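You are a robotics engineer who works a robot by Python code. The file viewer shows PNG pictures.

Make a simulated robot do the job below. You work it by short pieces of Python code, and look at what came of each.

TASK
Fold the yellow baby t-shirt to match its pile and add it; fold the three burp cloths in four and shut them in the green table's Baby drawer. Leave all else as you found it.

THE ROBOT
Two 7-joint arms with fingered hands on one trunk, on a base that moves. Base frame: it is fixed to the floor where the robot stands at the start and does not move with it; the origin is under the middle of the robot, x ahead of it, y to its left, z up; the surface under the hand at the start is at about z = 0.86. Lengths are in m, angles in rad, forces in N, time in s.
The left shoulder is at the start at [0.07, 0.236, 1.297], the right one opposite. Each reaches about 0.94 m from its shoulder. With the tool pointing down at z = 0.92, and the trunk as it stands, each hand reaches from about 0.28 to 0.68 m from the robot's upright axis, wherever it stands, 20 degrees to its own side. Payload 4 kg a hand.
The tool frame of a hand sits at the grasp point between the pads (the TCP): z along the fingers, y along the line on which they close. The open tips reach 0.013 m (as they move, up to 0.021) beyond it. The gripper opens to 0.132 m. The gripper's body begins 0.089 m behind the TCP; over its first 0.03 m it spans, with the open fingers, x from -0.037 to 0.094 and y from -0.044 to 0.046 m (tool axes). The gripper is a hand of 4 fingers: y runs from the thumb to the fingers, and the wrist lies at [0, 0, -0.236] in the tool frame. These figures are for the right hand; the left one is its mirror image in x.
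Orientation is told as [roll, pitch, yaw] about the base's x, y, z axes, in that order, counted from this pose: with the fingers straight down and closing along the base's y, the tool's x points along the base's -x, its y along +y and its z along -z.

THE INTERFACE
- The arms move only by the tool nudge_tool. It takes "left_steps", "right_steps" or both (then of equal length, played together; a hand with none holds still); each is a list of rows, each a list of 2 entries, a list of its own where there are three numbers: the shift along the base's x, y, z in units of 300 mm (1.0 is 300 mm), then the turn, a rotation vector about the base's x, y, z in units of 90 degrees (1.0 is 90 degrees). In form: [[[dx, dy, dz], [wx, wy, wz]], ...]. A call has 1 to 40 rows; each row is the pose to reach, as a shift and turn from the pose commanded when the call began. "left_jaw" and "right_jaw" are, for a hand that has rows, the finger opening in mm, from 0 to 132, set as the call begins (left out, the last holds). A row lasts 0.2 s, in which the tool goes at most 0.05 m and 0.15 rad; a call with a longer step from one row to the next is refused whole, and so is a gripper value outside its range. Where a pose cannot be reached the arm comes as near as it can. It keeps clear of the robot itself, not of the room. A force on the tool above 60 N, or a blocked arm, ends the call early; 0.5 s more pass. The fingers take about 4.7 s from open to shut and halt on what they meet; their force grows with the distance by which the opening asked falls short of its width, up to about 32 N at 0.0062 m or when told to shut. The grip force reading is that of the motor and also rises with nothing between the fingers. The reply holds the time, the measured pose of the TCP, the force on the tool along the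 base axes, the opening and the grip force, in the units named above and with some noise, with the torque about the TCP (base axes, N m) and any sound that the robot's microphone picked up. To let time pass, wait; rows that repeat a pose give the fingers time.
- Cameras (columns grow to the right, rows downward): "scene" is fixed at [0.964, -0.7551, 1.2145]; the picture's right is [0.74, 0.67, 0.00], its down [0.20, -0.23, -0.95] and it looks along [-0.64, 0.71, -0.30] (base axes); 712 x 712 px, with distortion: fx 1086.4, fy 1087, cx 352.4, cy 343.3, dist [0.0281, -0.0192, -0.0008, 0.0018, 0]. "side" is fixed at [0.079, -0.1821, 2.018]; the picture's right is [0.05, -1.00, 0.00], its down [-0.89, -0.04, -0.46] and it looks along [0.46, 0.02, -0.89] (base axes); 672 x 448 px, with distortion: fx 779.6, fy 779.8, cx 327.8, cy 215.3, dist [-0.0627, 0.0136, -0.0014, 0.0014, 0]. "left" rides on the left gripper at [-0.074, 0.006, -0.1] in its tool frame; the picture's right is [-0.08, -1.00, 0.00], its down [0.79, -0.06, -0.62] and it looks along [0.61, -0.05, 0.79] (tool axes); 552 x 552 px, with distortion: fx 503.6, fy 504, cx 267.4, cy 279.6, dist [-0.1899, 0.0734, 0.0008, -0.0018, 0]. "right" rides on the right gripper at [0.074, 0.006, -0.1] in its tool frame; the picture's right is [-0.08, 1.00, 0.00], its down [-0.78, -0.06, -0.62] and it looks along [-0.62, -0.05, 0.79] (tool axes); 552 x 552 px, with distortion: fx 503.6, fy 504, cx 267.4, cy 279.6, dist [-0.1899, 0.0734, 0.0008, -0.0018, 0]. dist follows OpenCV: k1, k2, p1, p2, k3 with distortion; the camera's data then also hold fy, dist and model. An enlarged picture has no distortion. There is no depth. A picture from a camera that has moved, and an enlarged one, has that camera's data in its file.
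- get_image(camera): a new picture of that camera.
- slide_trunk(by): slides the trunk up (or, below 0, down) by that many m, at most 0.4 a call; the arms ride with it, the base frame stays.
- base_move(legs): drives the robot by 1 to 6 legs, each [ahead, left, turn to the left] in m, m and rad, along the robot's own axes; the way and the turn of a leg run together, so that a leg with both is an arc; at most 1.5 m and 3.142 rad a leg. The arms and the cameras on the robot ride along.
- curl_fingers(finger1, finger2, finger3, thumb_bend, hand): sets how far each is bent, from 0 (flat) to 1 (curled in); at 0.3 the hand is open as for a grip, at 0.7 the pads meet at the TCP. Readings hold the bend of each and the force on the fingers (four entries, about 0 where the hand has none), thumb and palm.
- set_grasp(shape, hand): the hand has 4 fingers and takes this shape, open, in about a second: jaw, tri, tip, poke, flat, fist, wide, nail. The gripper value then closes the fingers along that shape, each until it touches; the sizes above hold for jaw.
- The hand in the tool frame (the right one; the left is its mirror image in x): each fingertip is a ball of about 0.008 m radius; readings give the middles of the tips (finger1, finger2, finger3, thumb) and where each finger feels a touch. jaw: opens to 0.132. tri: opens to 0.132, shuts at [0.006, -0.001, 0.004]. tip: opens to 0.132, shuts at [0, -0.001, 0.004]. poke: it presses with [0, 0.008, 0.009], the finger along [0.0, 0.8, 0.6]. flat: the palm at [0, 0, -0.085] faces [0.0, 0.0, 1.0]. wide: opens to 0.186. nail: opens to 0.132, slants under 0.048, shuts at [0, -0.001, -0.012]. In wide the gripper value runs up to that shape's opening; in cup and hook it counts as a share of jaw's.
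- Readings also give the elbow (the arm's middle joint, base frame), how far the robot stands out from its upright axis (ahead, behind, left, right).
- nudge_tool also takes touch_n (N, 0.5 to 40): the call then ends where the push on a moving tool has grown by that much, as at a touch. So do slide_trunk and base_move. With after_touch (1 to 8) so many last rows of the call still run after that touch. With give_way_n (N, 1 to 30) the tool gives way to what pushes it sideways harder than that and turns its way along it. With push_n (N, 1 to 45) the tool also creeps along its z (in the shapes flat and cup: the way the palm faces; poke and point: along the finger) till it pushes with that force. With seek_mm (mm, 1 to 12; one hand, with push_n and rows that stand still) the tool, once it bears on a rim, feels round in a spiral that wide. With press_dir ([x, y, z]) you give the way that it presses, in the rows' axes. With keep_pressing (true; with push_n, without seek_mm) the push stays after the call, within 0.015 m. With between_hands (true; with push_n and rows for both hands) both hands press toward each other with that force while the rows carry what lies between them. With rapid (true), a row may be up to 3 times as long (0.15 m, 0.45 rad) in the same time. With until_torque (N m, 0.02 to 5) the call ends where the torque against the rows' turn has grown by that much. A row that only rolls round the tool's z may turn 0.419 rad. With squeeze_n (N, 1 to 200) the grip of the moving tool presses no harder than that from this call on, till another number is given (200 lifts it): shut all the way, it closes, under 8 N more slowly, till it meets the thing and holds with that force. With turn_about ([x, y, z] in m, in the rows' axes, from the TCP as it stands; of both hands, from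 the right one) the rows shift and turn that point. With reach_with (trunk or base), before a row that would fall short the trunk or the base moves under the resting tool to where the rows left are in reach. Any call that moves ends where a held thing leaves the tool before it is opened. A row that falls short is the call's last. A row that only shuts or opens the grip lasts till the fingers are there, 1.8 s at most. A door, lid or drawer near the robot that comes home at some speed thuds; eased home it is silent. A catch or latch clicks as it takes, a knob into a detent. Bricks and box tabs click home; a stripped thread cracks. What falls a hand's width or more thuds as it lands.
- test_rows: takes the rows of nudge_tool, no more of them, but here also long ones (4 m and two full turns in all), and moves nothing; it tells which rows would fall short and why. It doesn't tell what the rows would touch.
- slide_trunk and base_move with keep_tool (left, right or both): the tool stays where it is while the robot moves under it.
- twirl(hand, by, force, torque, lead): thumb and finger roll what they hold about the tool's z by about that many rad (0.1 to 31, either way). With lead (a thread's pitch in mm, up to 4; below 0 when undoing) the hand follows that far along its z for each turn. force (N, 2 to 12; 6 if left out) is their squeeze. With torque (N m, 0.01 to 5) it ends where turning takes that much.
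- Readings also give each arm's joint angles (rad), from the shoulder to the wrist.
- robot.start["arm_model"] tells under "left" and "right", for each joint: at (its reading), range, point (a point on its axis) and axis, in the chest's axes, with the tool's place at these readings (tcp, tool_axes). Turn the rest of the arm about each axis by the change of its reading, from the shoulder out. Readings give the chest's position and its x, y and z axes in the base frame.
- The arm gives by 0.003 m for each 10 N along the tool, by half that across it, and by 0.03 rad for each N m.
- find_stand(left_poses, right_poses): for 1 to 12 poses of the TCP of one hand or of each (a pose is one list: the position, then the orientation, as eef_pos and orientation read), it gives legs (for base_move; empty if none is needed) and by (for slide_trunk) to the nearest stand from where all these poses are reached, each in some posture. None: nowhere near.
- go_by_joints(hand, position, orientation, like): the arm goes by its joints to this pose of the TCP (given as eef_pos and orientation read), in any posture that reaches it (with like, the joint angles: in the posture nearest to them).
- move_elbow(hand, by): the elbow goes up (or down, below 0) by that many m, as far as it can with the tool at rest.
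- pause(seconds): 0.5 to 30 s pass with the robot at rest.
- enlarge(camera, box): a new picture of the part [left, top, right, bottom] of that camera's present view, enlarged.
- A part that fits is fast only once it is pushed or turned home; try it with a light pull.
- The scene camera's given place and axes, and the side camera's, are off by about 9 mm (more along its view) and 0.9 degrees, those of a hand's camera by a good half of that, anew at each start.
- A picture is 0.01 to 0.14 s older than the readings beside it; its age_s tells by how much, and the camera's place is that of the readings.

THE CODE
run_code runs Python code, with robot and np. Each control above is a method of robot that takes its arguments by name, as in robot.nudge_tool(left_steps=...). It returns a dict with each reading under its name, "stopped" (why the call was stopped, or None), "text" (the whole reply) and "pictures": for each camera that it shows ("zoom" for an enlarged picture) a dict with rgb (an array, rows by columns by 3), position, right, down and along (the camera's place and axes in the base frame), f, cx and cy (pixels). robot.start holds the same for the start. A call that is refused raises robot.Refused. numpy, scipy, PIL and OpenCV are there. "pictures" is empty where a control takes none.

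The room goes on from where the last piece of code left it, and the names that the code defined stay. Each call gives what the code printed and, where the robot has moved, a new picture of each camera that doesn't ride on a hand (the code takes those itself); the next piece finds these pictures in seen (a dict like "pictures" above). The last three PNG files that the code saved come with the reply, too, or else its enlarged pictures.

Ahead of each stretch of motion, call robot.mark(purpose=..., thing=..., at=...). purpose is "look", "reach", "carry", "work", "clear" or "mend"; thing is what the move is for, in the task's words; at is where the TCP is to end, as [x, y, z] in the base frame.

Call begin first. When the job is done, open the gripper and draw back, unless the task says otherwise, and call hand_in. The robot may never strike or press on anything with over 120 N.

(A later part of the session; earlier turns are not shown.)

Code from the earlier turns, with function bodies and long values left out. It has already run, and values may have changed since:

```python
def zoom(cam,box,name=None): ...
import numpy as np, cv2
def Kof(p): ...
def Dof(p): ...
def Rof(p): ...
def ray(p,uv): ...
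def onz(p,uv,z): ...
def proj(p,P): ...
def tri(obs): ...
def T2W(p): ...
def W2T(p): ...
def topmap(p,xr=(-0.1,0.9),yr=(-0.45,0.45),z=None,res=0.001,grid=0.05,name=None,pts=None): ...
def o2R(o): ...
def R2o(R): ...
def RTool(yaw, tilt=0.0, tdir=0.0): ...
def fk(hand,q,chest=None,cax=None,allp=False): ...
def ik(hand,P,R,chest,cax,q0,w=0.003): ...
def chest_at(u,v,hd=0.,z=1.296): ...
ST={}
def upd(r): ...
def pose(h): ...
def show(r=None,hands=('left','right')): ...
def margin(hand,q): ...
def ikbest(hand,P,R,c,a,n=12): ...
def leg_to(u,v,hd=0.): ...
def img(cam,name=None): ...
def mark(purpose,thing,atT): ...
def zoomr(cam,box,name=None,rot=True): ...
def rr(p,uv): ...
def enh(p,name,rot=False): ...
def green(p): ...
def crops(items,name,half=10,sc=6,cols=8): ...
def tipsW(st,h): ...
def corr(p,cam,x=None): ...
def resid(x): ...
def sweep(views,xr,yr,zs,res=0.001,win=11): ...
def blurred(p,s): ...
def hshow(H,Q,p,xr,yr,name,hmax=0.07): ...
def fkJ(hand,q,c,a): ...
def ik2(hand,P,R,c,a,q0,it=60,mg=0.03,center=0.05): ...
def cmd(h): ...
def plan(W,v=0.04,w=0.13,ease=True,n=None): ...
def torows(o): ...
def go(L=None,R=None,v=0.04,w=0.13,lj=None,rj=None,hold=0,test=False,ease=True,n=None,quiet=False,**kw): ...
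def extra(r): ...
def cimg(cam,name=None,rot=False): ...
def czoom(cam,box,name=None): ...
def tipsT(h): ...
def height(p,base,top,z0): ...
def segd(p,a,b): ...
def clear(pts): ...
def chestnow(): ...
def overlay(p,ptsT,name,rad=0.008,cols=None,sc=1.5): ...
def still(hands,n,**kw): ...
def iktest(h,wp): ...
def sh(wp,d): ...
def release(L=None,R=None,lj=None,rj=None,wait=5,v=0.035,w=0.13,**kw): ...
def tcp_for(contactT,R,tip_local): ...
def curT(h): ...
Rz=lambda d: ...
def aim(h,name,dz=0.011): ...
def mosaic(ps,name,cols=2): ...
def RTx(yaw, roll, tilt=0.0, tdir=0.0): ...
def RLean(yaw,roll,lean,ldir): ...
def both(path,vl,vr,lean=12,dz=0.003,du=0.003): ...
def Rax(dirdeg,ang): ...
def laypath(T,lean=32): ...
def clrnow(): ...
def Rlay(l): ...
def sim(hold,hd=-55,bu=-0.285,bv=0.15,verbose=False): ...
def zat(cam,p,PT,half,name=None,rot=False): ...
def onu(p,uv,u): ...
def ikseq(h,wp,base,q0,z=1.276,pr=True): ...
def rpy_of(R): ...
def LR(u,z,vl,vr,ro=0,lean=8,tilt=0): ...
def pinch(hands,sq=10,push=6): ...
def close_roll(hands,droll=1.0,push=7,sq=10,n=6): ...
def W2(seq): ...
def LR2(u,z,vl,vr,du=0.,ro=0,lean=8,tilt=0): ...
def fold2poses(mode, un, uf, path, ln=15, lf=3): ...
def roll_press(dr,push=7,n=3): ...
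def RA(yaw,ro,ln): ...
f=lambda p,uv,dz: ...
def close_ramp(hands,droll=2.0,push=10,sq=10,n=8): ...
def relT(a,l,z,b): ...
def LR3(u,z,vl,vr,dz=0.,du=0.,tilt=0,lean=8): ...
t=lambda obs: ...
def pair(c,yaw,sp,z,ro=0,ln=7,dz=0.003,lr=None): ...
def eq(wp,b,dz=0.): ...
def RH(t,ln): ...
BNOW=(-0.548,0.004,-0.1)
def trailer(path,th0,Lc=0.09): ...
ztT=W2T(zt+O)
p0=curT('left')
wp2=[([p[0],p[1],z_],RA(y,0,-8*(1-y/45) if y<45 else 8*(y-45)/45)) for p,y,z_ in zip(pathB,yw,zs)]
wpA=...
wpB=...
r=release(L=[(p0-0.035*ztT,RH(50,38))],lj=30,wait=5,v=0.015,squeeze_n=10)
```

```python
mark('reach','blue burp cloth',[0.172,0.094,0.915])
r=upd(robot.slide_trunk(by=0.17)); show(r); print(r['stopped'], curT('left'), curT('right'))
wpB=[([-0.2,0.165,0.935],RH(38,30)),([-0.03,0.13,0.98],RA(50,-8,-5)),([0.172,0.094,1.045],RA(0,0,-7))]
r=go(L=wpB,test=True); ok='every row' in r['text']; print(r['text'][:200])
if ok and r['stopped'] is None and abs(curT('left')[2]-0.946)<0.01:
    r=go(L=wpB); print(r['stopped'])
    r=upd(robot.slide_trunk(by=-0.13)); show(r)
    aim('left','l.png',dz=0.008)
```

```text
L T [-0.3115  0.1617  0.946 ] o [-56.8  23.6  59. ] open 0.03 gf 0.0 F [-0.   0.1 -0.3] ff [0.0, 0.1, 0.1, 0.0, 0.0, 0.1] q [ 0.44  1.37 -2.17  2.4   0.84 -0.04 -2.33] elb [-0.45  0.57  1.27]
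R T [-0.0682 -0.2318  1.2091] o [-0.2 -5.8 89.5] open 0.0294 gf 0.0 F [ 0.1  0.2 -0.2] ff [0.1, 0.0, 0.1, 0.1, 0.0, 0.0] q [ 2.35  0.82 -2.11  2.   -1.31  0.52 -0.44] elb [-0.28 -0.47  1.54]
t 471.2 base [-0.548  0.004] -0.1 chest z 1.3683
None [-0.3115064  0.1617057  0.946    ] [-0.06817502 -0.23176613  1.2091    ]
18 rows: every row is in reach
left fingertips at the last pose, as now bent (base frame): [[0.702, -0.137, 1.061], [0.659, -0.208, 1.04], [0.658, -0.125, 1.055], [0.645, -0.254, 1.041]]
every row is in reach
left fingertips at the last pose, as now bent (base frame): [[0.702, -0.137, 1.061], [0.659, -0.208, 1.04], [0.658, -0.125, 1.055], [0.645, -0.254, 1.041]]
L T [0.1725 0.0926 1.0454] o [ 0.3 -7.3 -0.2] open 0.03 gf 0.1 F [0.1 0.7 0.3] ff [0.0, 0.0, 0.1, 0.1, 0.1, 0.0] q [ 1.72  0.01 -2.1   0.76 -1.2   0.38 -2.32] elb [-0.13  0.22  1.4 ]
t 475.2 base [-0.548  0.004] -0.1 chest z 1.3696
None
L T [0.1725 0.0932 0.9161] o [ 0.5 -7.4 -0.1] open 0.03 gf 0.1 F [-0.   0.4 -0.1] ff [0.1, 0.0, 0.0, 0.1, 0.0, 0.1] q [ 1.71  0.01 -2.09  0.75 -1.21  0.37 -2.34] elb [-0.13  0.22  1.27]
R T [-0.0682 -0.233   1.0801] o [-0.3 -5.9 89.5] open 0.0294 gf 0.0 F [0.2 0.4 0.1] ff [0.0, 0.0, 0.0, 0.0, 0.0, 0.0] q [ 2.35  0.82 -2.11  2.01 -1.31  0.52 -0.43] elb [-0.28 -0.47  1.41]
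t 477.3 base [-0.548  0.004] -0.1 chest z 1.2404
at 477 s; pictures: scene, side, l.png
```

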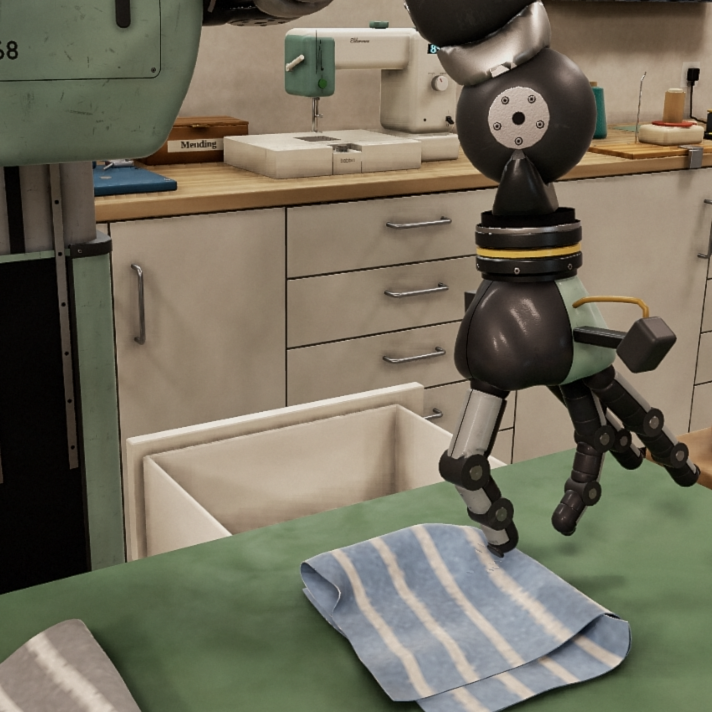

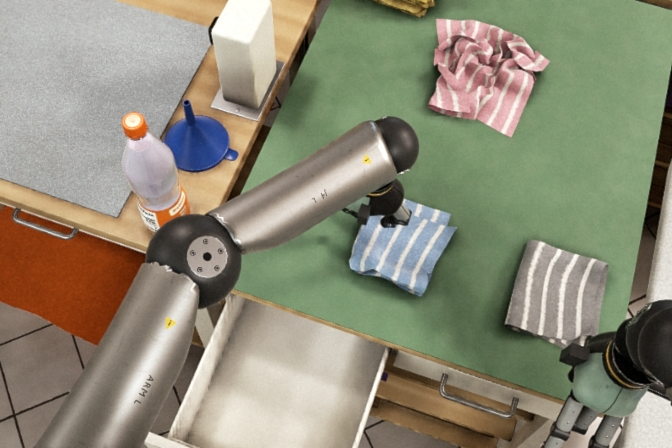

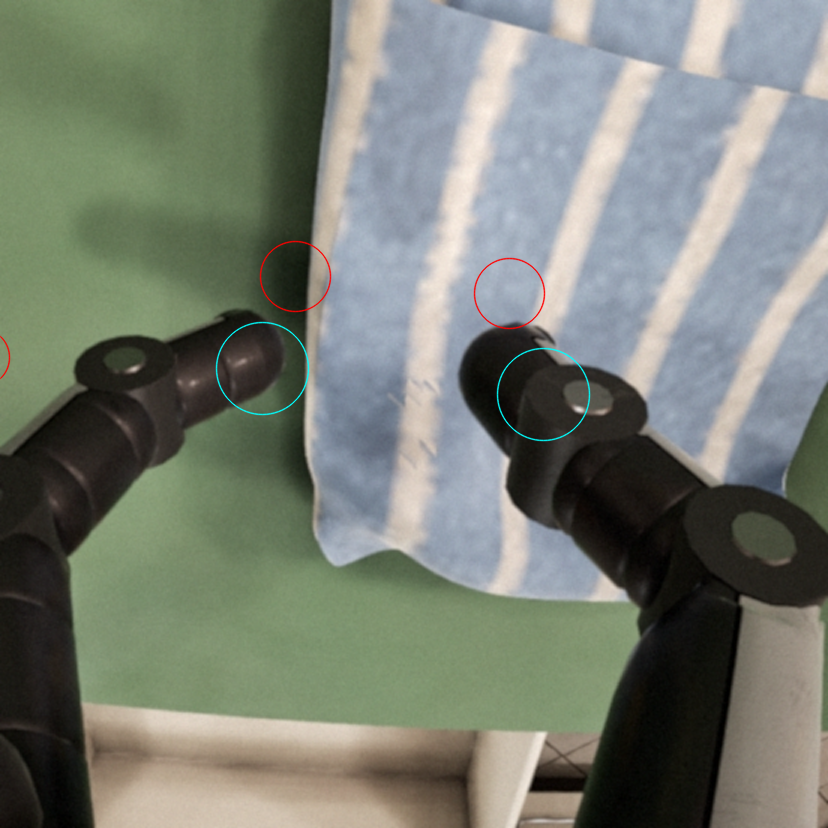

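```python
mark('reach','blue burp cloth',[0.171,0.097,0.876])
r=go(L=[([0.171,0.097,0.880],RA(0,0,-6.5))],v=0.015)
r=still(['left'],4,push_n=8)
p=cimg('left','l0.png')
r=close_ramp(['left'],droll=0.5,push=7,sq=12,n=8)
p=cimg('left','l.png')
z2=czoom('scene',[280,380,660,712],'z2.png')
```

```text
L T [0.1711 0.0973 0.8795] o [-0.2 -6.7  0. ] open 0.03 gf 0.1 F [ 0.2  0.8 -0.2] ff [0.1, 0.1, 0.1, 0.0, 0.0, 0.2] q [ 1.65  0.01 -2.1   0.72 -1.16  0.36 -2.34] elb [-0.13  0.22  1.25]
t 479.2 base [-0.548  0.004] -0.1 chest z 1.2403
L T [0.1722 0.0967 0.8762] o [-0.6 -6.8  0. ] open 0.0304 gf 0.0 F [-1.5 -0.2  7. ] ff [0.0, 0.4, 0.0, 0.0, 0.0, 0.1] q [ 1.64  0.01 -2.11  0.7  -1.15  0.37 -2.35] elb [-0.13  0.21  1.25]
t 480.1 base [-0.548  0.004] -0.1 chest z 1.2404
left joints allow a turn about the tool's z of: [1.047, -5.934]
L T [0.1724 0.0984 0.8763] o [ 0.2 -6.5  0. ] open 0.0079 gf 10.8 F [0.3 1.4 6.2] ff [0.0, 0.8, 0.1, 0.0, 0.0, 0.1] q [ 1.64 -0.01 -2.13  0.68 -1.16  0.39 -2.35] elb [-0.13  0.21  1.25]
t 482.2 base [-0.548  0.004] -0.1 chest z 1.2403
at 483 s; pictures: scene, side, l0.png, l.png, z2.png
```

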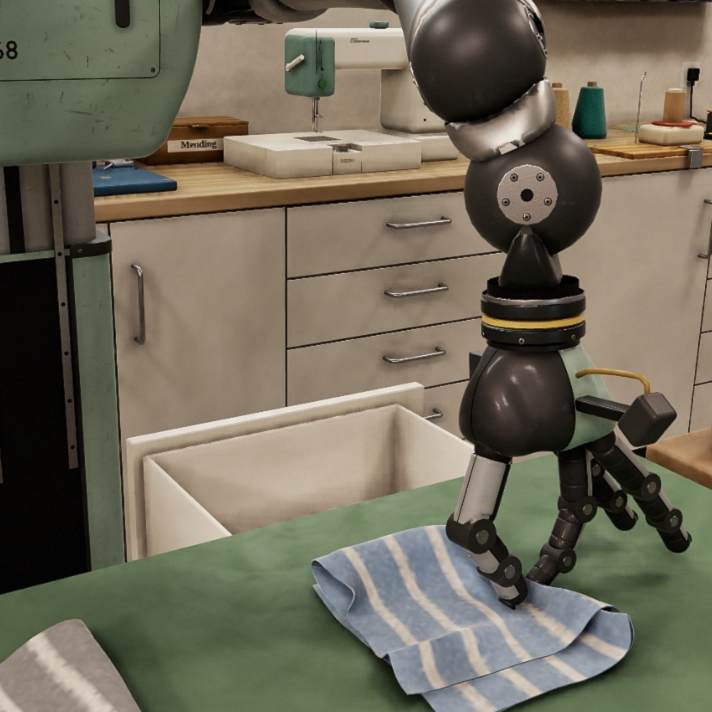

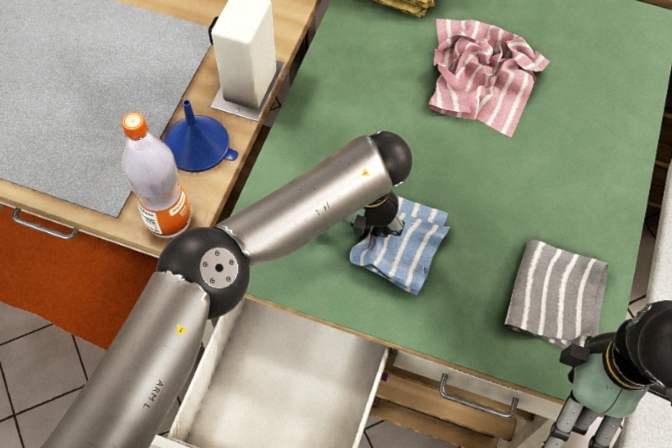

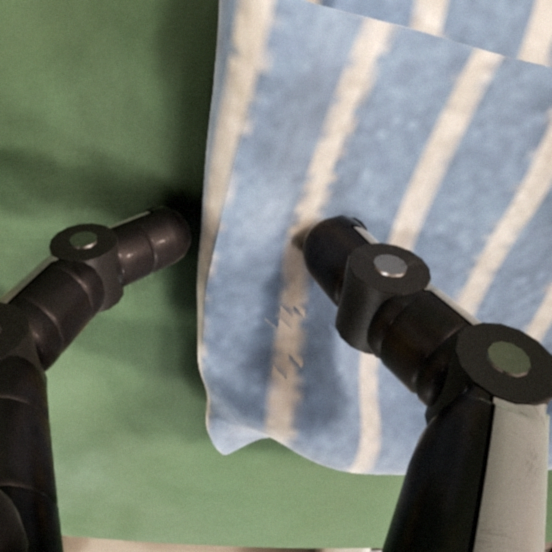

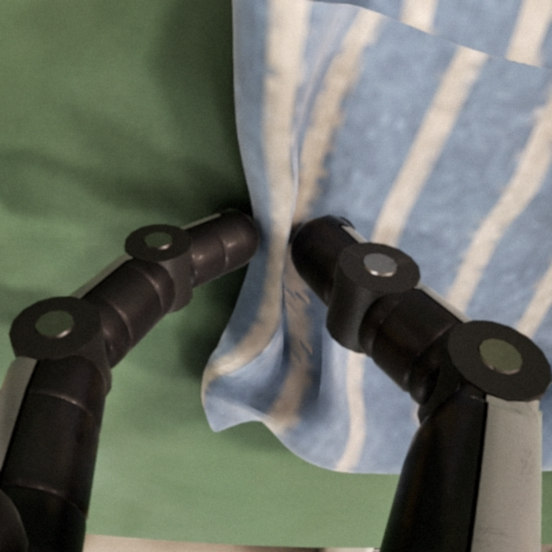

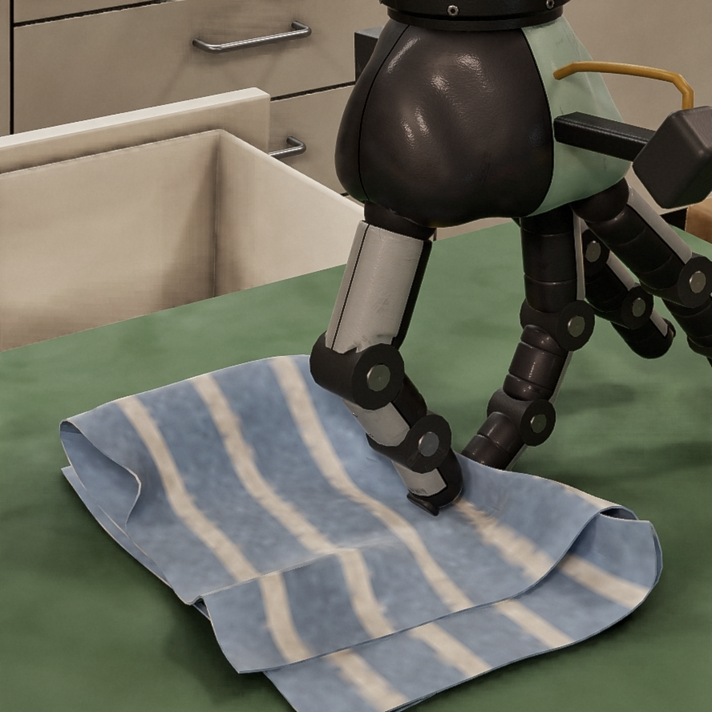

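```python
mark('carry','blue burp cloth',[-0.13,0.142,0.748])
pB=[(0.171,0.102),(0.167,0.12),(0.152,0.143),(0.125,0.161),(0.09,0.169),(0.05,0.166),(0.0,0.156)]
yB=[0,4,14,28,45,62,78]; lB=[-6.5,-6,-5,-3.5,-2,-1,0]
wp=[([p[0],p[1],0.886],RA(y,0,l_)) for p,y,l_ in zip(pB,yB,lB)]
r=go(L=wp,test=True); print(r['text'][:100])
r=go(L=wp,v=0.016,w=0.1); print(r['stopped'])
p=cimg('left','l.png')
z2=czoom('scene',[200,340,600,712],'z2.png')
```

```text
13 rows: every row is in reach
left fingertips at the last pose, as now bent (base frame): [[0.431, -0.055, 0.891], [0.503, -0.121, 0.881], [0.409, -0.096, 0.891], [0.519, -0.13, 0.883]]
every row is in reach
left fingertips at the last pose, as now bent (base frame): [[0.431, -0.055, 0
L T [-5.000e-04  1.549e-01  8.846e-01] o [ 0.1  0.2 77.7] open 0.0046 gf 5.1 F [0.3 0.1 0.1] ff [0.0, 0.0, 0.1, 0.0, 0.0, 0.0] q [ 1.77  0.49 -2.    1.67 -1.22  0.14 -0.62] elb [-0.16  0.38  1.29]
t 487.3 base [-0.548  0.004] -0.1 chest z 1.2392
None
at 487 s; pictures: scene, side, l.png, z2.png
```

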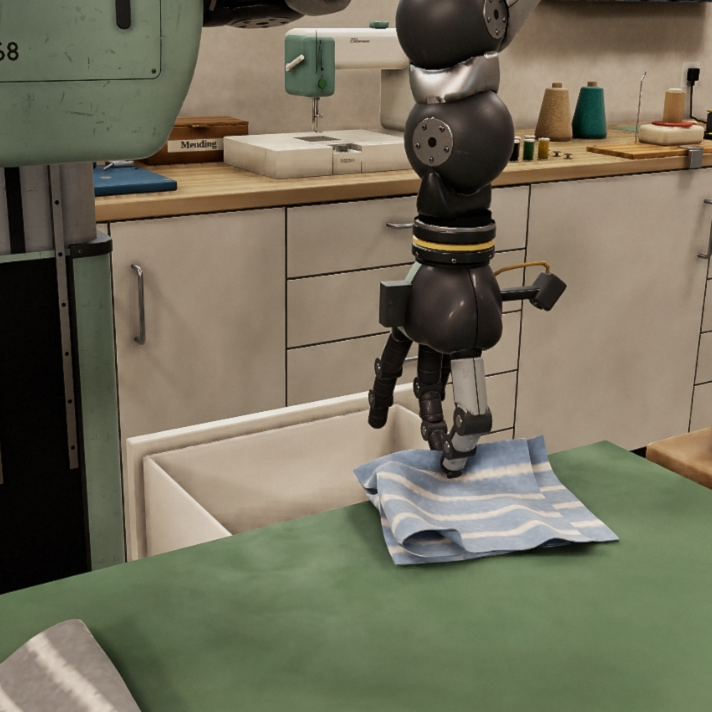

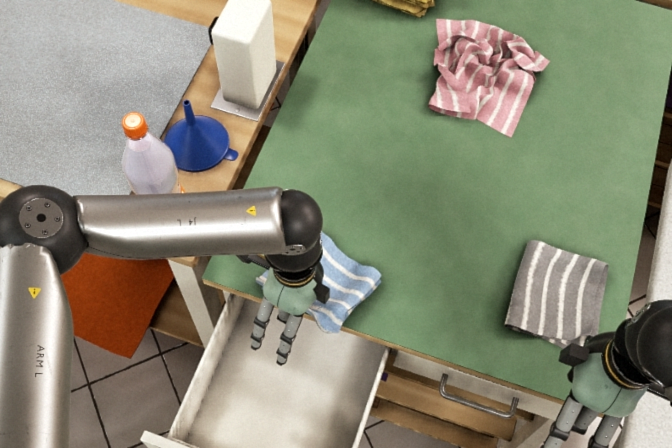

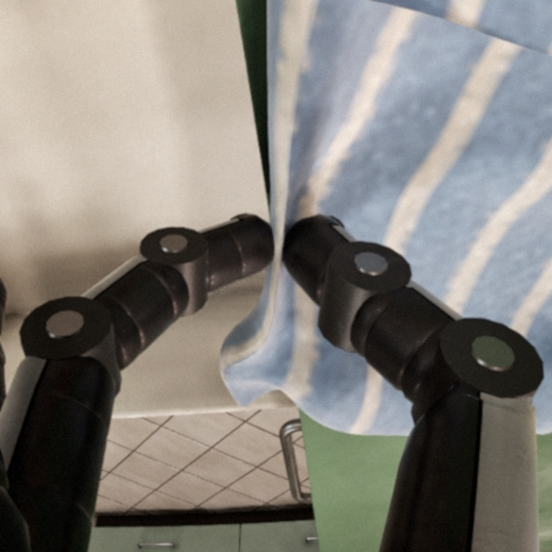

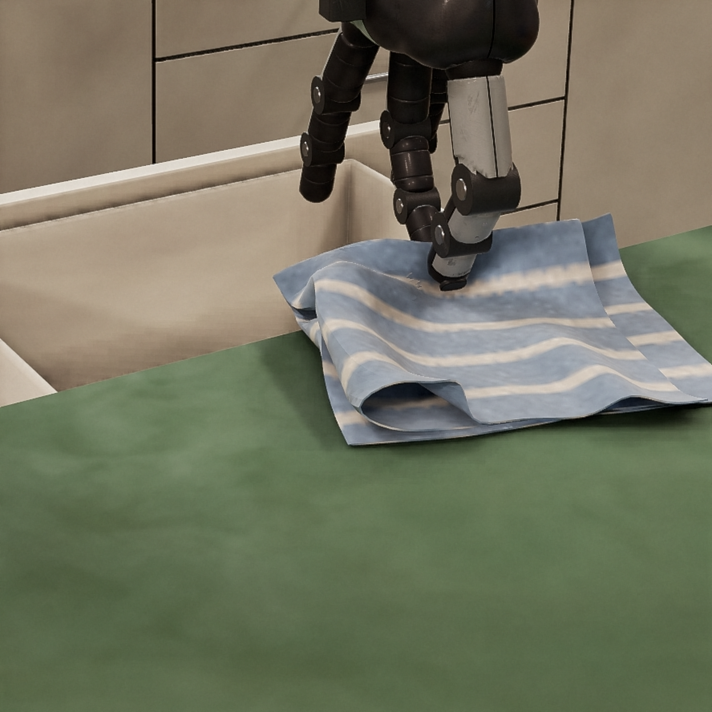

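```python
S=seen['scene']
print(f(S,(397,565),0.002),f(S,(618,541),0.002),f(S,(353,468),0.02),f(S,(543,436),0.025))
print(t([(S,(397,565)),(seen['side'],(381,278))]))
print(onu(z2,(351,160),-0.24), onu(z2,(60,387),-0.24), np.round(tipsT('left'),3))
```

```text
[0.096 0.036] [0.147 0.183] [-0.016  0.071] [0.02  0.225]
(array([0.093, 0.049, 0.857]), np.float64(0.0091))
[-0.24        0.27461214  0.81646178] [-0.24        0.08786161  0.71920823] [[-0.075  0.194  0.882]
 [-0.     0.154  0.881]
 [-0.083  0.15   0.882]
 [ 0.017  0.151  0.882]]
at 487 s; pictures: none, as the robot has not moved
```

```python
wp=[([-0.035,0.154,0.874],RA(84,0,0)),([-0.06,0.152,0.845],RA(87,0,0)),([-0.07,0.15,0.81],RA(88,0,0)),([-0.078,0.148,0.778],RA(88,0,0)),([-0.095,0.147,0.757],RA(88,0,0)),([-0.122,0.146,0.750],RA(88,0,0))]
r=go(L=wp,test=True); print(r['text'][:60])
r=go(L=wp,v=0.02,w=0.1); print(r['stopped'])
p=cimg('left','l.png')
z=czoom('side',[150,270,420,448],'z.png')
```

```text
7 rows: every row is in reach
left fingertips at the last pose, as now bent (base frame): [[0.315, -0.047, 0.747], [0.385, -0.095, 0.746], [0.302, -0.091, 0.747], [0.402, -0.1, 0.747]]
every row is in reach
left fingertips at the last pose, as n
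L T [-0.1229  0.1462  0.75  ] o [-0.2 -0.3 88.3] open 0.003 gf 5.0 F [0.4 0.3 0.2] ff [0.1, 0.1, 0.0, 0.2, 0.1, 0.0] q [ 1.5   0.53 -2.07  1.92 -1.08 -0.24 -0.25] elb [-0.16  0.39  1.2 ]
t 490.4 base [-0.548  0.004] -0.1 chest z 1.2394
None
at 490 s; pictures: scene, side, l.png, z.png
```

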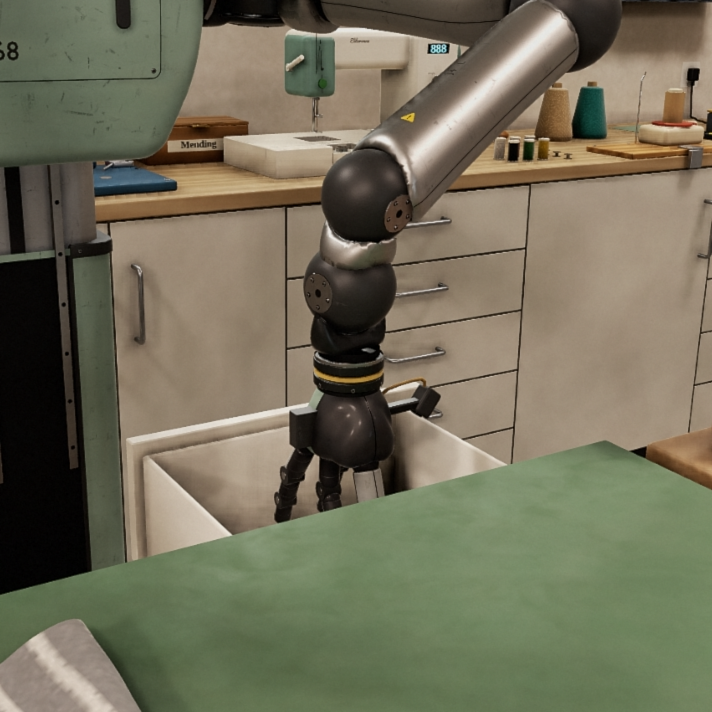

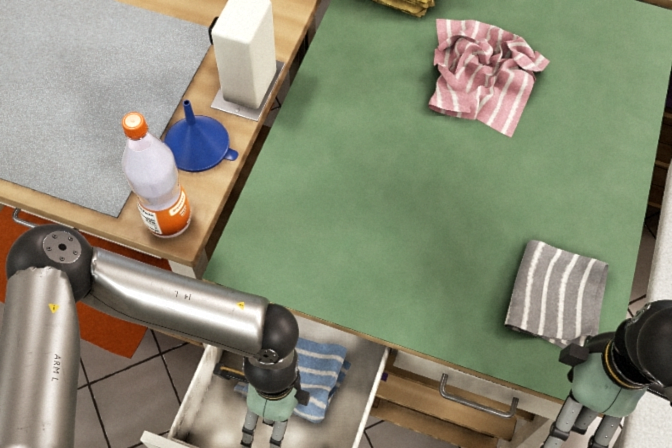

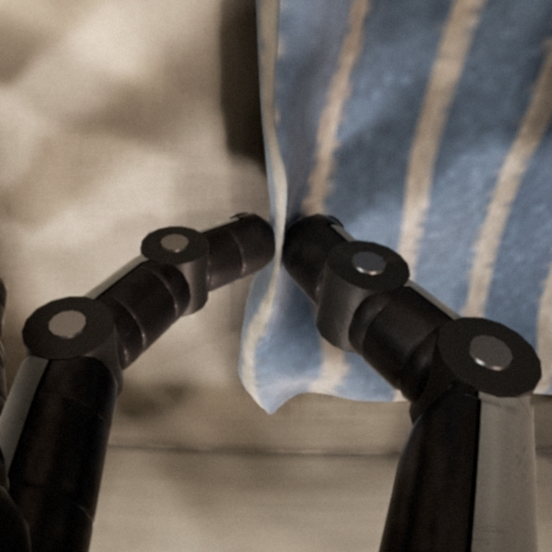

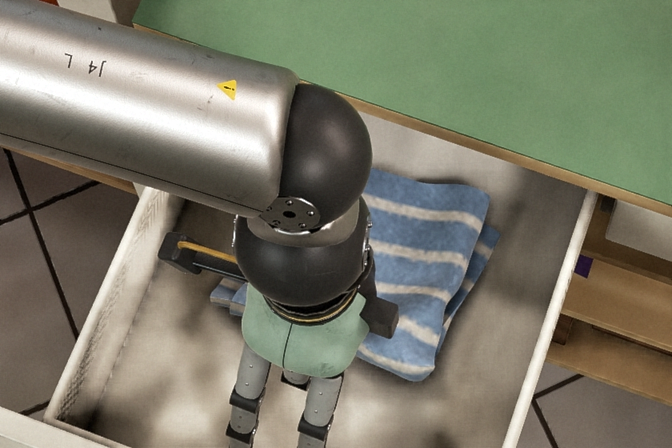

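```python
mark('clear','blue burp cloth',[-0.12,0.33,0.93])
Lw=[([-0.122,0.146,0.80],RA(88,0,0)),([-0.12,0.19,0.89],RA(88,0,4)),([-0.12,0.33,0.93],RA(88,0,10))]
Rw=[([-0.02,-0.22,1.05],RA(70,0,-6)),([0.08,-0.19,0.99],RA(30,0,-6.5)),([0.161,-0.167,0.915],RA(0,0,-6.5))]
r=go(L=Lw,R=Rw,test=True); print(r['text'][:60])
if 'every row' in r['text'][:60]:
    r=release(L=Lw,R=Rw,lj=26,wait=4); print(r['stopped'])
    aim('right','r.png',dz=0.008)
    z=czoom('side',[150,270,420,448],'z.png')
```

```text
14 rows: every row is in reach
left fingertips at the last pose, as now bent (base frame): [[0.371, 0.127, 0.923], [0.44, 0.08, 0.926], [0.357, 0.084, 0.931], [0.457, 0.074, 0.927]]
right fingertips at the last pose, as now bent (base frame): [[0.573, -0.371, 0.924], [0.574, -0.455, 0.909], [0.616, -0.385, 0.929], [0.56, -0.5, 0.912]]
every row is in reach
left fingertips at the last pose, as n
L T [-0.1199  0.331   0.9294] o [ 0.  10.1 87.9] open 0.0261 gf 0.1 F [0.3 0.6 0. ] ff [0.0, 0.0, 0.0, 0.1, 0.0, 0.0] q [ 1.91  1.25 -1.97  2.11 -1.32  0.17 -0.76] elb [-0.34  0.56  1.27]
R T [ 0.1616 -0.1674  0.9152] o [ 0.1 -6.4 -0.1] open 0.0294 gf 0.0 F [0.  0.3 0. ] ff [0.0, 0.1, 0.0, 0.0, 0.0, 0.0] q [ 1.74  0.24 -2.07  0.95 -1.19  0.32  0.76] elb [-0.14 -0.29  1.28]
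t 495.9 base [-0.548  0.004] -0.1 chest z 1.2394
left joints allow a turn about the tool's z of: [2.269, -3.665]
right joints allow a turn about the tool's z of: [2.443, -4.014]
None
at 496 s; pictures: scene, side, r.png, z.png
```

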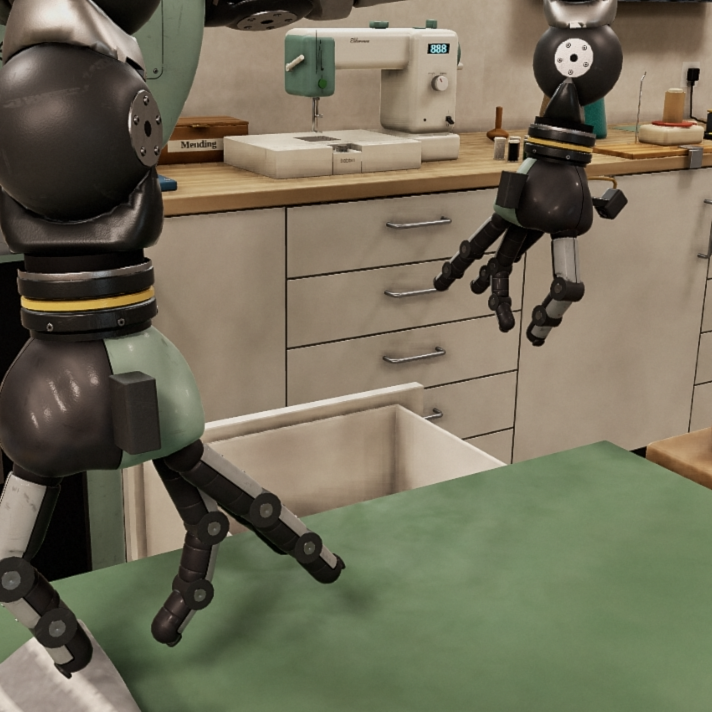

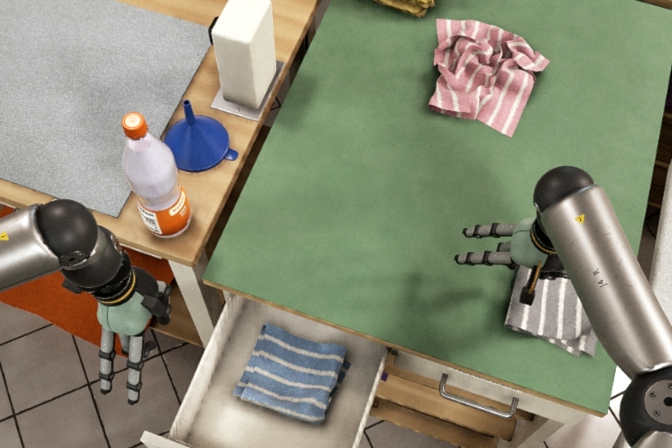

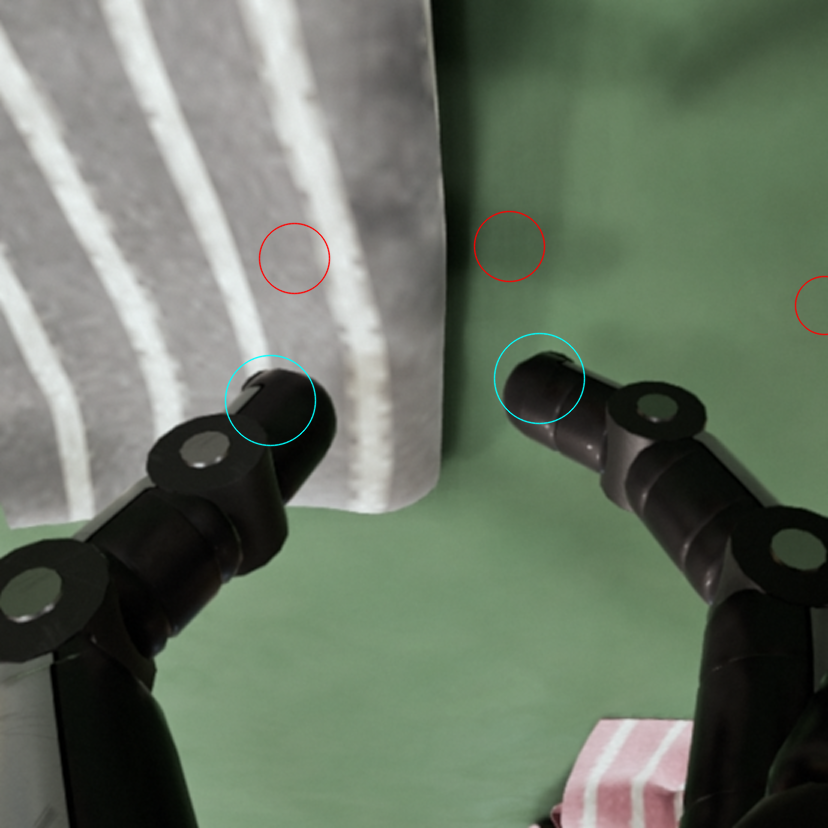

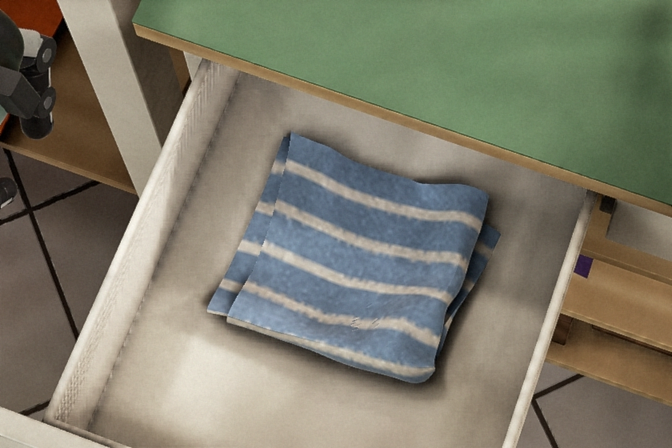

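```python
print([f(z,uv,-0.13) for uv in [(291,132),(488,195),(499,238),(428,382),(208,311),(229,320)]])
pathG=[(0.161,-0.165),(0.162,-0.08),(0.165,0.0),(0.163,0.07),(0.15,0.12),(0.122,0.153),(0.085,0.168),(0.045,0.17),(0.0,0.162)]
ywG=trailer(pathG,90,0.095)-90; print(np.round(ywG))
ywG=[0,0,0,2,12,27,45,62,78]
lnG=[6.5,8,11,15,17,17,15,11,6]; drG=[0,10,30,45,50,55,60,70,85]
wpG=[([p[0],p[1],0.882],RLean(y,0,l_,d_)) for p,y,l_,d_ in zip(pathG,ywG,lnG,drG)]
print(np.allclose(RLean(0,0,6.5,0),RA(0,0,-6.5)))
wpG2=[([-0.035,0.158,0.874],RA(84,0,-4)),([-0.06,0.152,0.85],RA(87,0,-2)),([-0.07,0.15,0.82],RA(88,0,0)),([-0.08,0.148,0.79],RA(88,0,0)),([-0.097,0.147,0.772],RA(88,0,0)),([-0.122,0.146,0.765],RA(88,0,0))]
iktest('right',wpG+wpG2)
r=go(R=wpG,test=True); print(r['text'][:300])
```

```text
[array([0.009, 0.224]), array([0.012, 0.078]), array([-0.015,  0.061]), array([-0.124,  0.075]), array([-0.128,  0.231]), array([-0.129,  0.215])]
[ 0. -0. -1.  0.  6. 18. 34. 51. 69.]
True
r [ 0.161 -0.165  0.882] err 0.0 0.0 [ 1.69  0.21 -2.1   0.91 -1.14  0.32  0.77] mg 0.33 elb [-0.13 -0.28  1.26] clr 0.491
r [ 0.162 -0.08   0.882] err 0.0 0.0 [ 1.66  0.06 -2.07  0.83 -1.13  0.31  0.85] mg 0.33 elb [-0.13 -0.22  1.26] clr 0.417
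r [0.165 0.    0.882] err 0.0 0.0 [ 1.63 -0.08 -2.05  0.71 -1.09  0.33  0.9 ] mg 0.32 elb [-0.13 -0.17  1.25] clr 0.359
r [0.163 0.07  0.882] err 0.0 0.0 [ 1.61 -0.2  -2.07  0.61 -1.01  0.39  0.94] mg 0.2 elb [-0.14 -0.13  1.24] clr 0.309
r [0.15  0.12  0.882] err 0.0 0.0 [ 1.62 -0.27 -2.14  0.62 -0.91  0.44  0.9 ] mg 0.13 elb [-0.15 -0.11  1.24] clr 0.269
r [0.122 0.153 0.882] err 0.0 0.0 [ 1.64 -0.29 -2.14  0.72 -0.89  0.43  0.74] mg 0.11 elb [-0.15 -0.1   1.25] clr 0.24
r [0.085 0.168 0.882] err 0.0 0.0 [ 1.67 -0.28 -2.09  0.84 -0.93  0.38  0.5 ] mg 0.12 elb [-0.15 -0.11  1.26] clr 0.224
r [0.045 0.17  0.882] err 0.0 0.0 [ 1.69 -0.28 -2.05  0.92 -1.01  0.38  0.24] mg 0.12 elb [-0.15 -0.11  1.26] clr 0.217
r [0.    0.162 0.882] err 0.0 0.0 [ 1.69 -0.27 -1.98  1.03 -1.13  0.34  0.  ] mg 0.13 elb [-0.15 -0.11  1.27] clr 0.217
r [-0.035  0.158  0.874] err 0.0 0.0 [ 1.69 -0.24 -1.95  1.17 -1.16  0.26 -0.01] mg 0.16 elb [-0.15 -0.12  1.27] clr 0.223
r [-0.06   0.152  0.85 ] err 0.0 0.0 [ 1.65 -0.25 -1.96  1.23 -1.17  0.21 -0.01] mg 0.15 elb [-0.15 -0.12  1.25] clr 0.228
r [-0.07  0.15  0.82] err 0.0 0.0 [ 1.59 -0.28 -1.98  1.19 -1.18  0.17 -0.04] mg 0.12 elb [-0.15 -0.1   1.23] clr 0.224
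r [-0.08   0.148  0.79 ] err 0.0 0.0 [ 1.51 -0.28 -1.98  1.18 -1.19  0.09 -0.06] mg 0.12 elb [-0.15 -0.11  1.21] clr 0.231
r [-0.097  0.147  0.772] err 0.0 0.0 [ 1.46 -0.27 -1.97  1.21 -1.19  0.02 -0.04] mg 0.14 elb [-0.15 -0.11  1.19] clr 0.24
r [-0.122  0.146  0.765] err 0.0 0.0 [ 1.44 -0.25 -1.96  1.29 -1.19 -0.03  0.03] mg 0.15 elb [-0.15 -0.11  1.18] clr 0.252
19 rows: every row is in reach
right fingertips at the last pose, as now bent (base frame): [[0.404, -0.087, 0.892], [0.486, -0.103, 0.876], [0.427, -0.047, 0.897], [0.528, -0.126, 0.878]]
every row is in reach
right fingertips at the last pose, as now bent (base frame): [[0.404, -0.087, 0.892], [0.486, -0.103, 0.876], [0.427, -0.047, 0.897], [0.528, -0.126, 0.878]]
at 496 s; pictures: scene, side
```

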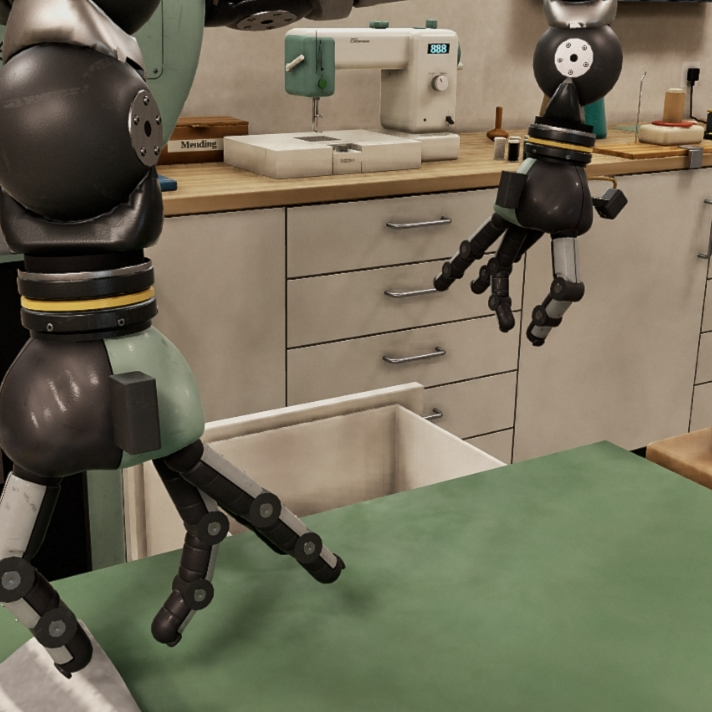

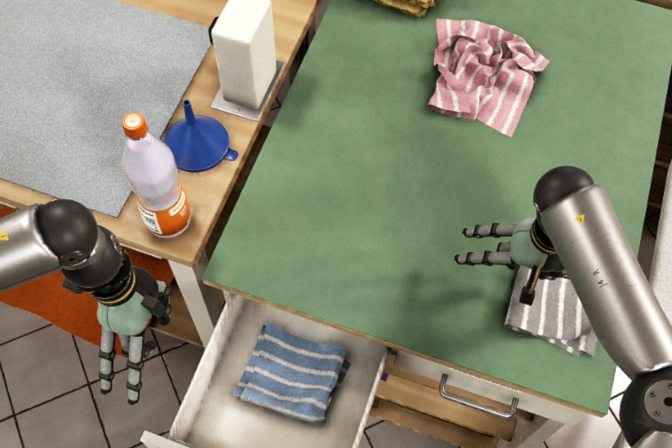

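```python
mark('reach','grey burp cloth',[0.160,-0.173,0.872])
r=go(R=[([0.160,-0.173,0.876],RA(0,0,-6.5))],v=0.015)
r=still(['right'],4,push_n=8)
p=cimg('right','r0.png')
r=close_ramp(['right'],droll=0.5,push=7,sq=12,n=8)
p=cimg('right','r.png')
z=czoom('side',[470,230,650,360],'z3.png')
```

```text
R T [ 0.1604 -0.1731  0.8761] o [-0.2 -6.7  0. ] open 0.0294 gf 0.1 F [-0.   0.7  0. ] ff [0.0, 0.0, 0.0, 0.1, 0.1, 0.0] q [ 1.68  0.24 -2.08  0.94 -1.14  0.28  0.76] elb [-0.13 -0.29  1.26]
t 497.2 base [-0.548  0.004] -0.1 chest z 1.2394
R T [ 0.1607 -0.1731  0.8721] o [-0.4 -6.8  0. ] open 0.0304 gf 0.0 F [-2.1  0.4  8.7] ff [0.1, 1.4, 0.0, 0.0, 0.0, 0.0] q [ 1.67  0.23 -2.08  0.92 -1.14  0.28  0.76] elb [-0.13 -0.28  1.26]
t 498.3 base [-0.548  0.004] -0.1 chest z 1.2395
right joints allow a turn about the tool's z of: [2.618, -4.014]
R T [ 0.1616 -0.1735  0.872 ] o [-0.2 -6.8 -0.1] open 0.0063 gf 11.6 F [ 0.1 -0.5  5.6] ff [0.0, 0.0, 0.0, 0.0, 0.1, 0.0] q [ 1.67  0.24 -2.08  0.92 -1.14  0.28  0.76] elb [-0.13 -0.29  1.26]
t 500.4 base [-0.548  0.004] -0.1 chest z 1.2395
at 501 s; pictures: scene, side, r0.png, r.png, z3.png
```

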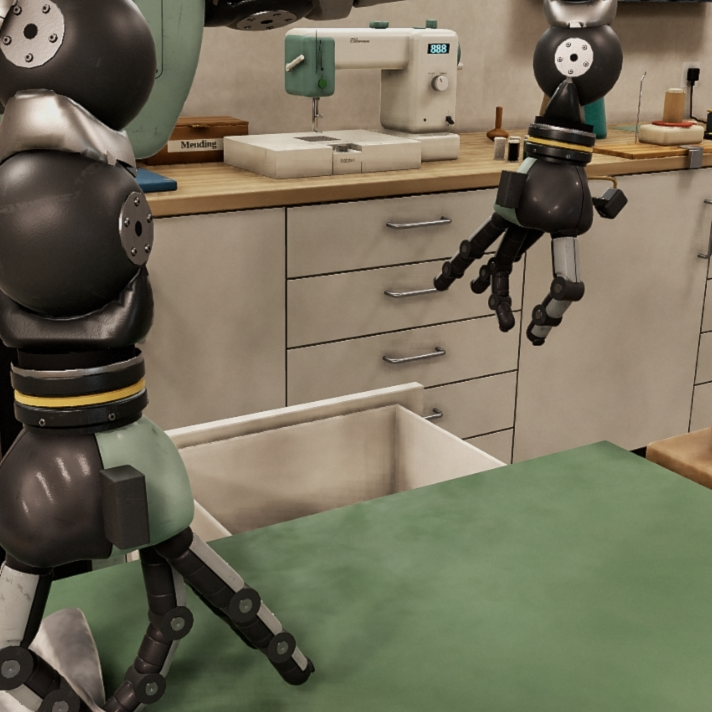

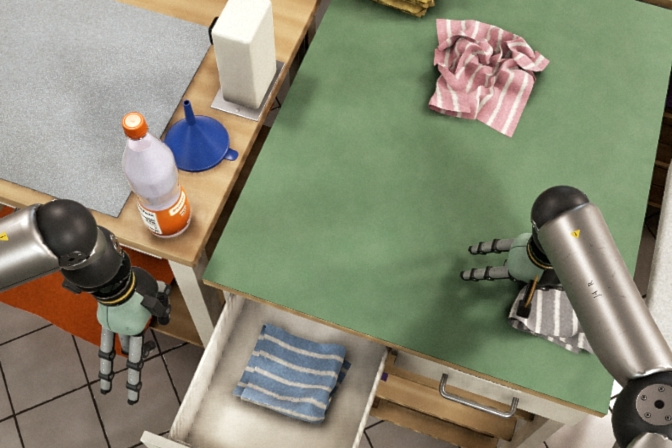

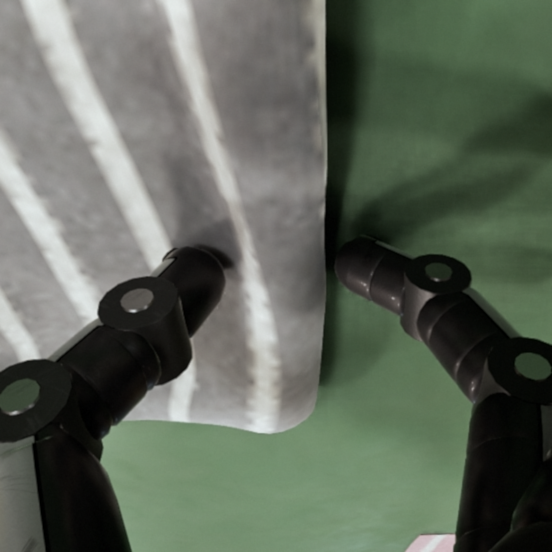

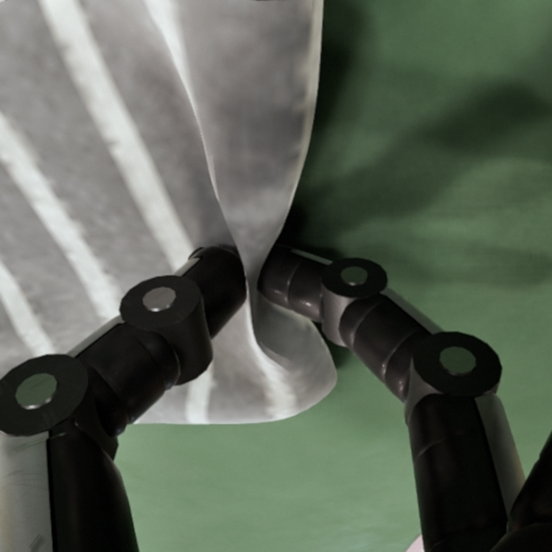

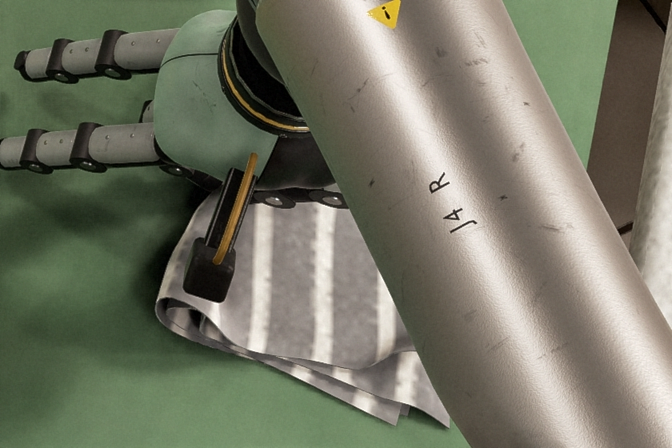

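```python
mark('carry','grey burp cloth',[-0.116,0.146,0.766])
lnG=[6.5,8,11,15,17,17,15,11,6]; drG=[0,15,40,55,60,65,70,78,88]
wpG=[([p[0],p[1],0.883],RLean(y,0,l_,d_)) for p,y,l_,d_ in zip(pathG,ywG,lnG,drG)]
r=go(R=wpG,test=True); print(r['text'][:60])
if 'every row' in r['text'][:60]:
    r=go(R=wpG,v=0.02,w=0.1); print(r['stopped'])
    p=cimg('right','r.png')
    z2=czoom('scene',[280,340,680,712],'z2.png')
```

```text
19 rows: every row is in reach
right fingertips at the last pose, as now bent (base frame): [[0.416, -0.092, 0.884], [0.505, -0.114, 0.878], [0.438, -0.052, 0.887], [0.521, -0.122, 0.879]]
every row is in reach
right fingertips at the last pose, as 
R T [-5.000e-04  1.627e-01  8.817e-01] o [ 1.6 -5.8 77.9] open 0.0053 gf 11.5 F [-0.   0.4 -0.1] ff [0.0, 0.0, 0.0, 0.0, 0.1, 0.1] q [ 1.8  -0.31 -2.17  1.1  -0.93  0.5   0.16] elb [-0.16 -0.1   1.3 ]
t 507.2 base [-0.548  0.004] -0.1 chest z 1.2398
None
at 507 s; pictures: scene, side, r.png, z2.png
```

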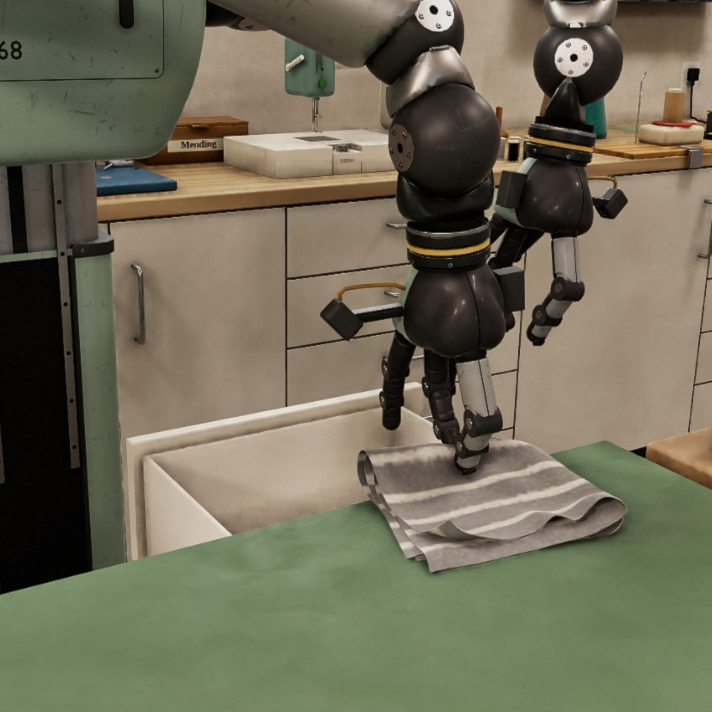

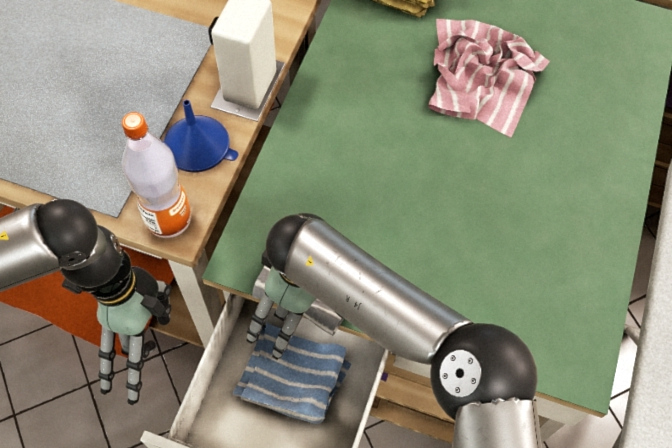

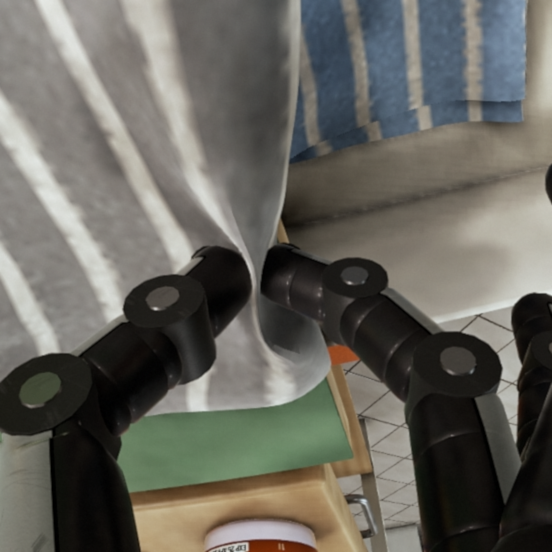

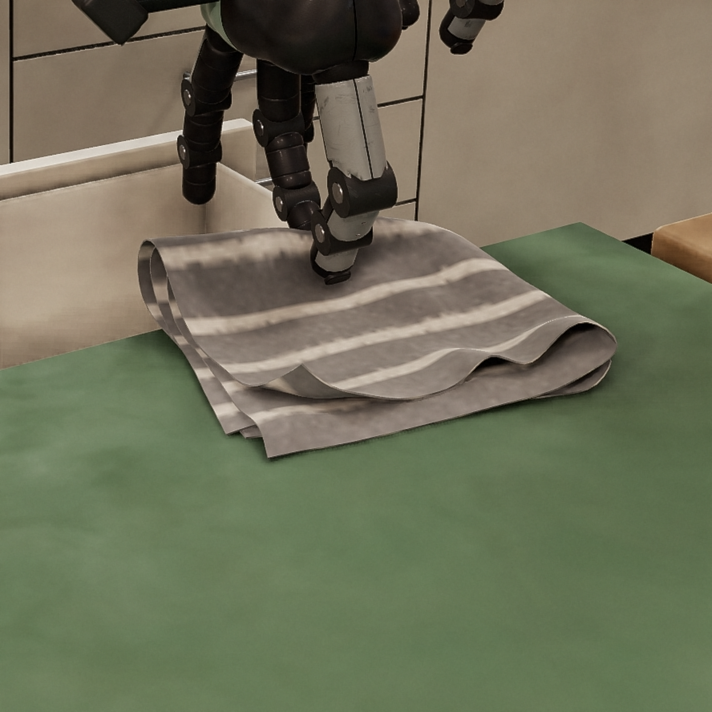

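```python
S=seen['scene']
print(f(S,(430,573),0.002),f(S,(622,525),0.005),f(S,(360,470),0.02))
wpG2=[([-0.035,0.158,0.873],RA(84,0,-4)),([-0.064,0.153,0.85],RA(87,0,-3)),([-0.08,0.15,0.82],RA(88,0,-2)),([-0.093,0.148,0.79],RA(88,0,-2)),([-0.107,0.147,0.772],RA(88,0,-2)),([-0.118,0.146,0.765],RA(88,0,-2))]
r=go(R=wpG2,test=True); print(r['text'][:60])
if 'every row' in r['text'][:60]:
    r=go(R=wpG2,v=0.02,w=0.1); print(r['stopped'])
    p=cimg('right','r.png'); p=cimg('left','l.png')
    z=czoom('side',[150,270,420,448],'z.png')
```

```text
[0.116 0.048] [0.135 0.198] [-0.01   0.073]
6 rows: every row is in reach
right fingertips at the last pose, as now bent (base frame): [[0.308, -0.094, 0.76], [0.387, -0.096, 0.761], [0.322, -0.05, 0.762], [0.403, -0.102, 0.763]]
every row is in reach
right fingertips at the last pose, as 
R T [-0.1188  0.1459  0.7656] o [-0.1 -1.9 87.9] open 0.005 gf 12.1 F [-0.   0.4 -0.3] ff [0.0, 0.0, 0.1, 0.1, 0.0, 0.0] q [ 1.54 -0.26 -2.08  1.37 -1.04  0.06  0.12] elb [-0.15 -0.12  1.21]
t 509.7 base [-0.548  0.004] -0.1 chest z 1.2389
None
at 510 s; pictures: scene, side, r.png, l.png, z.png
```

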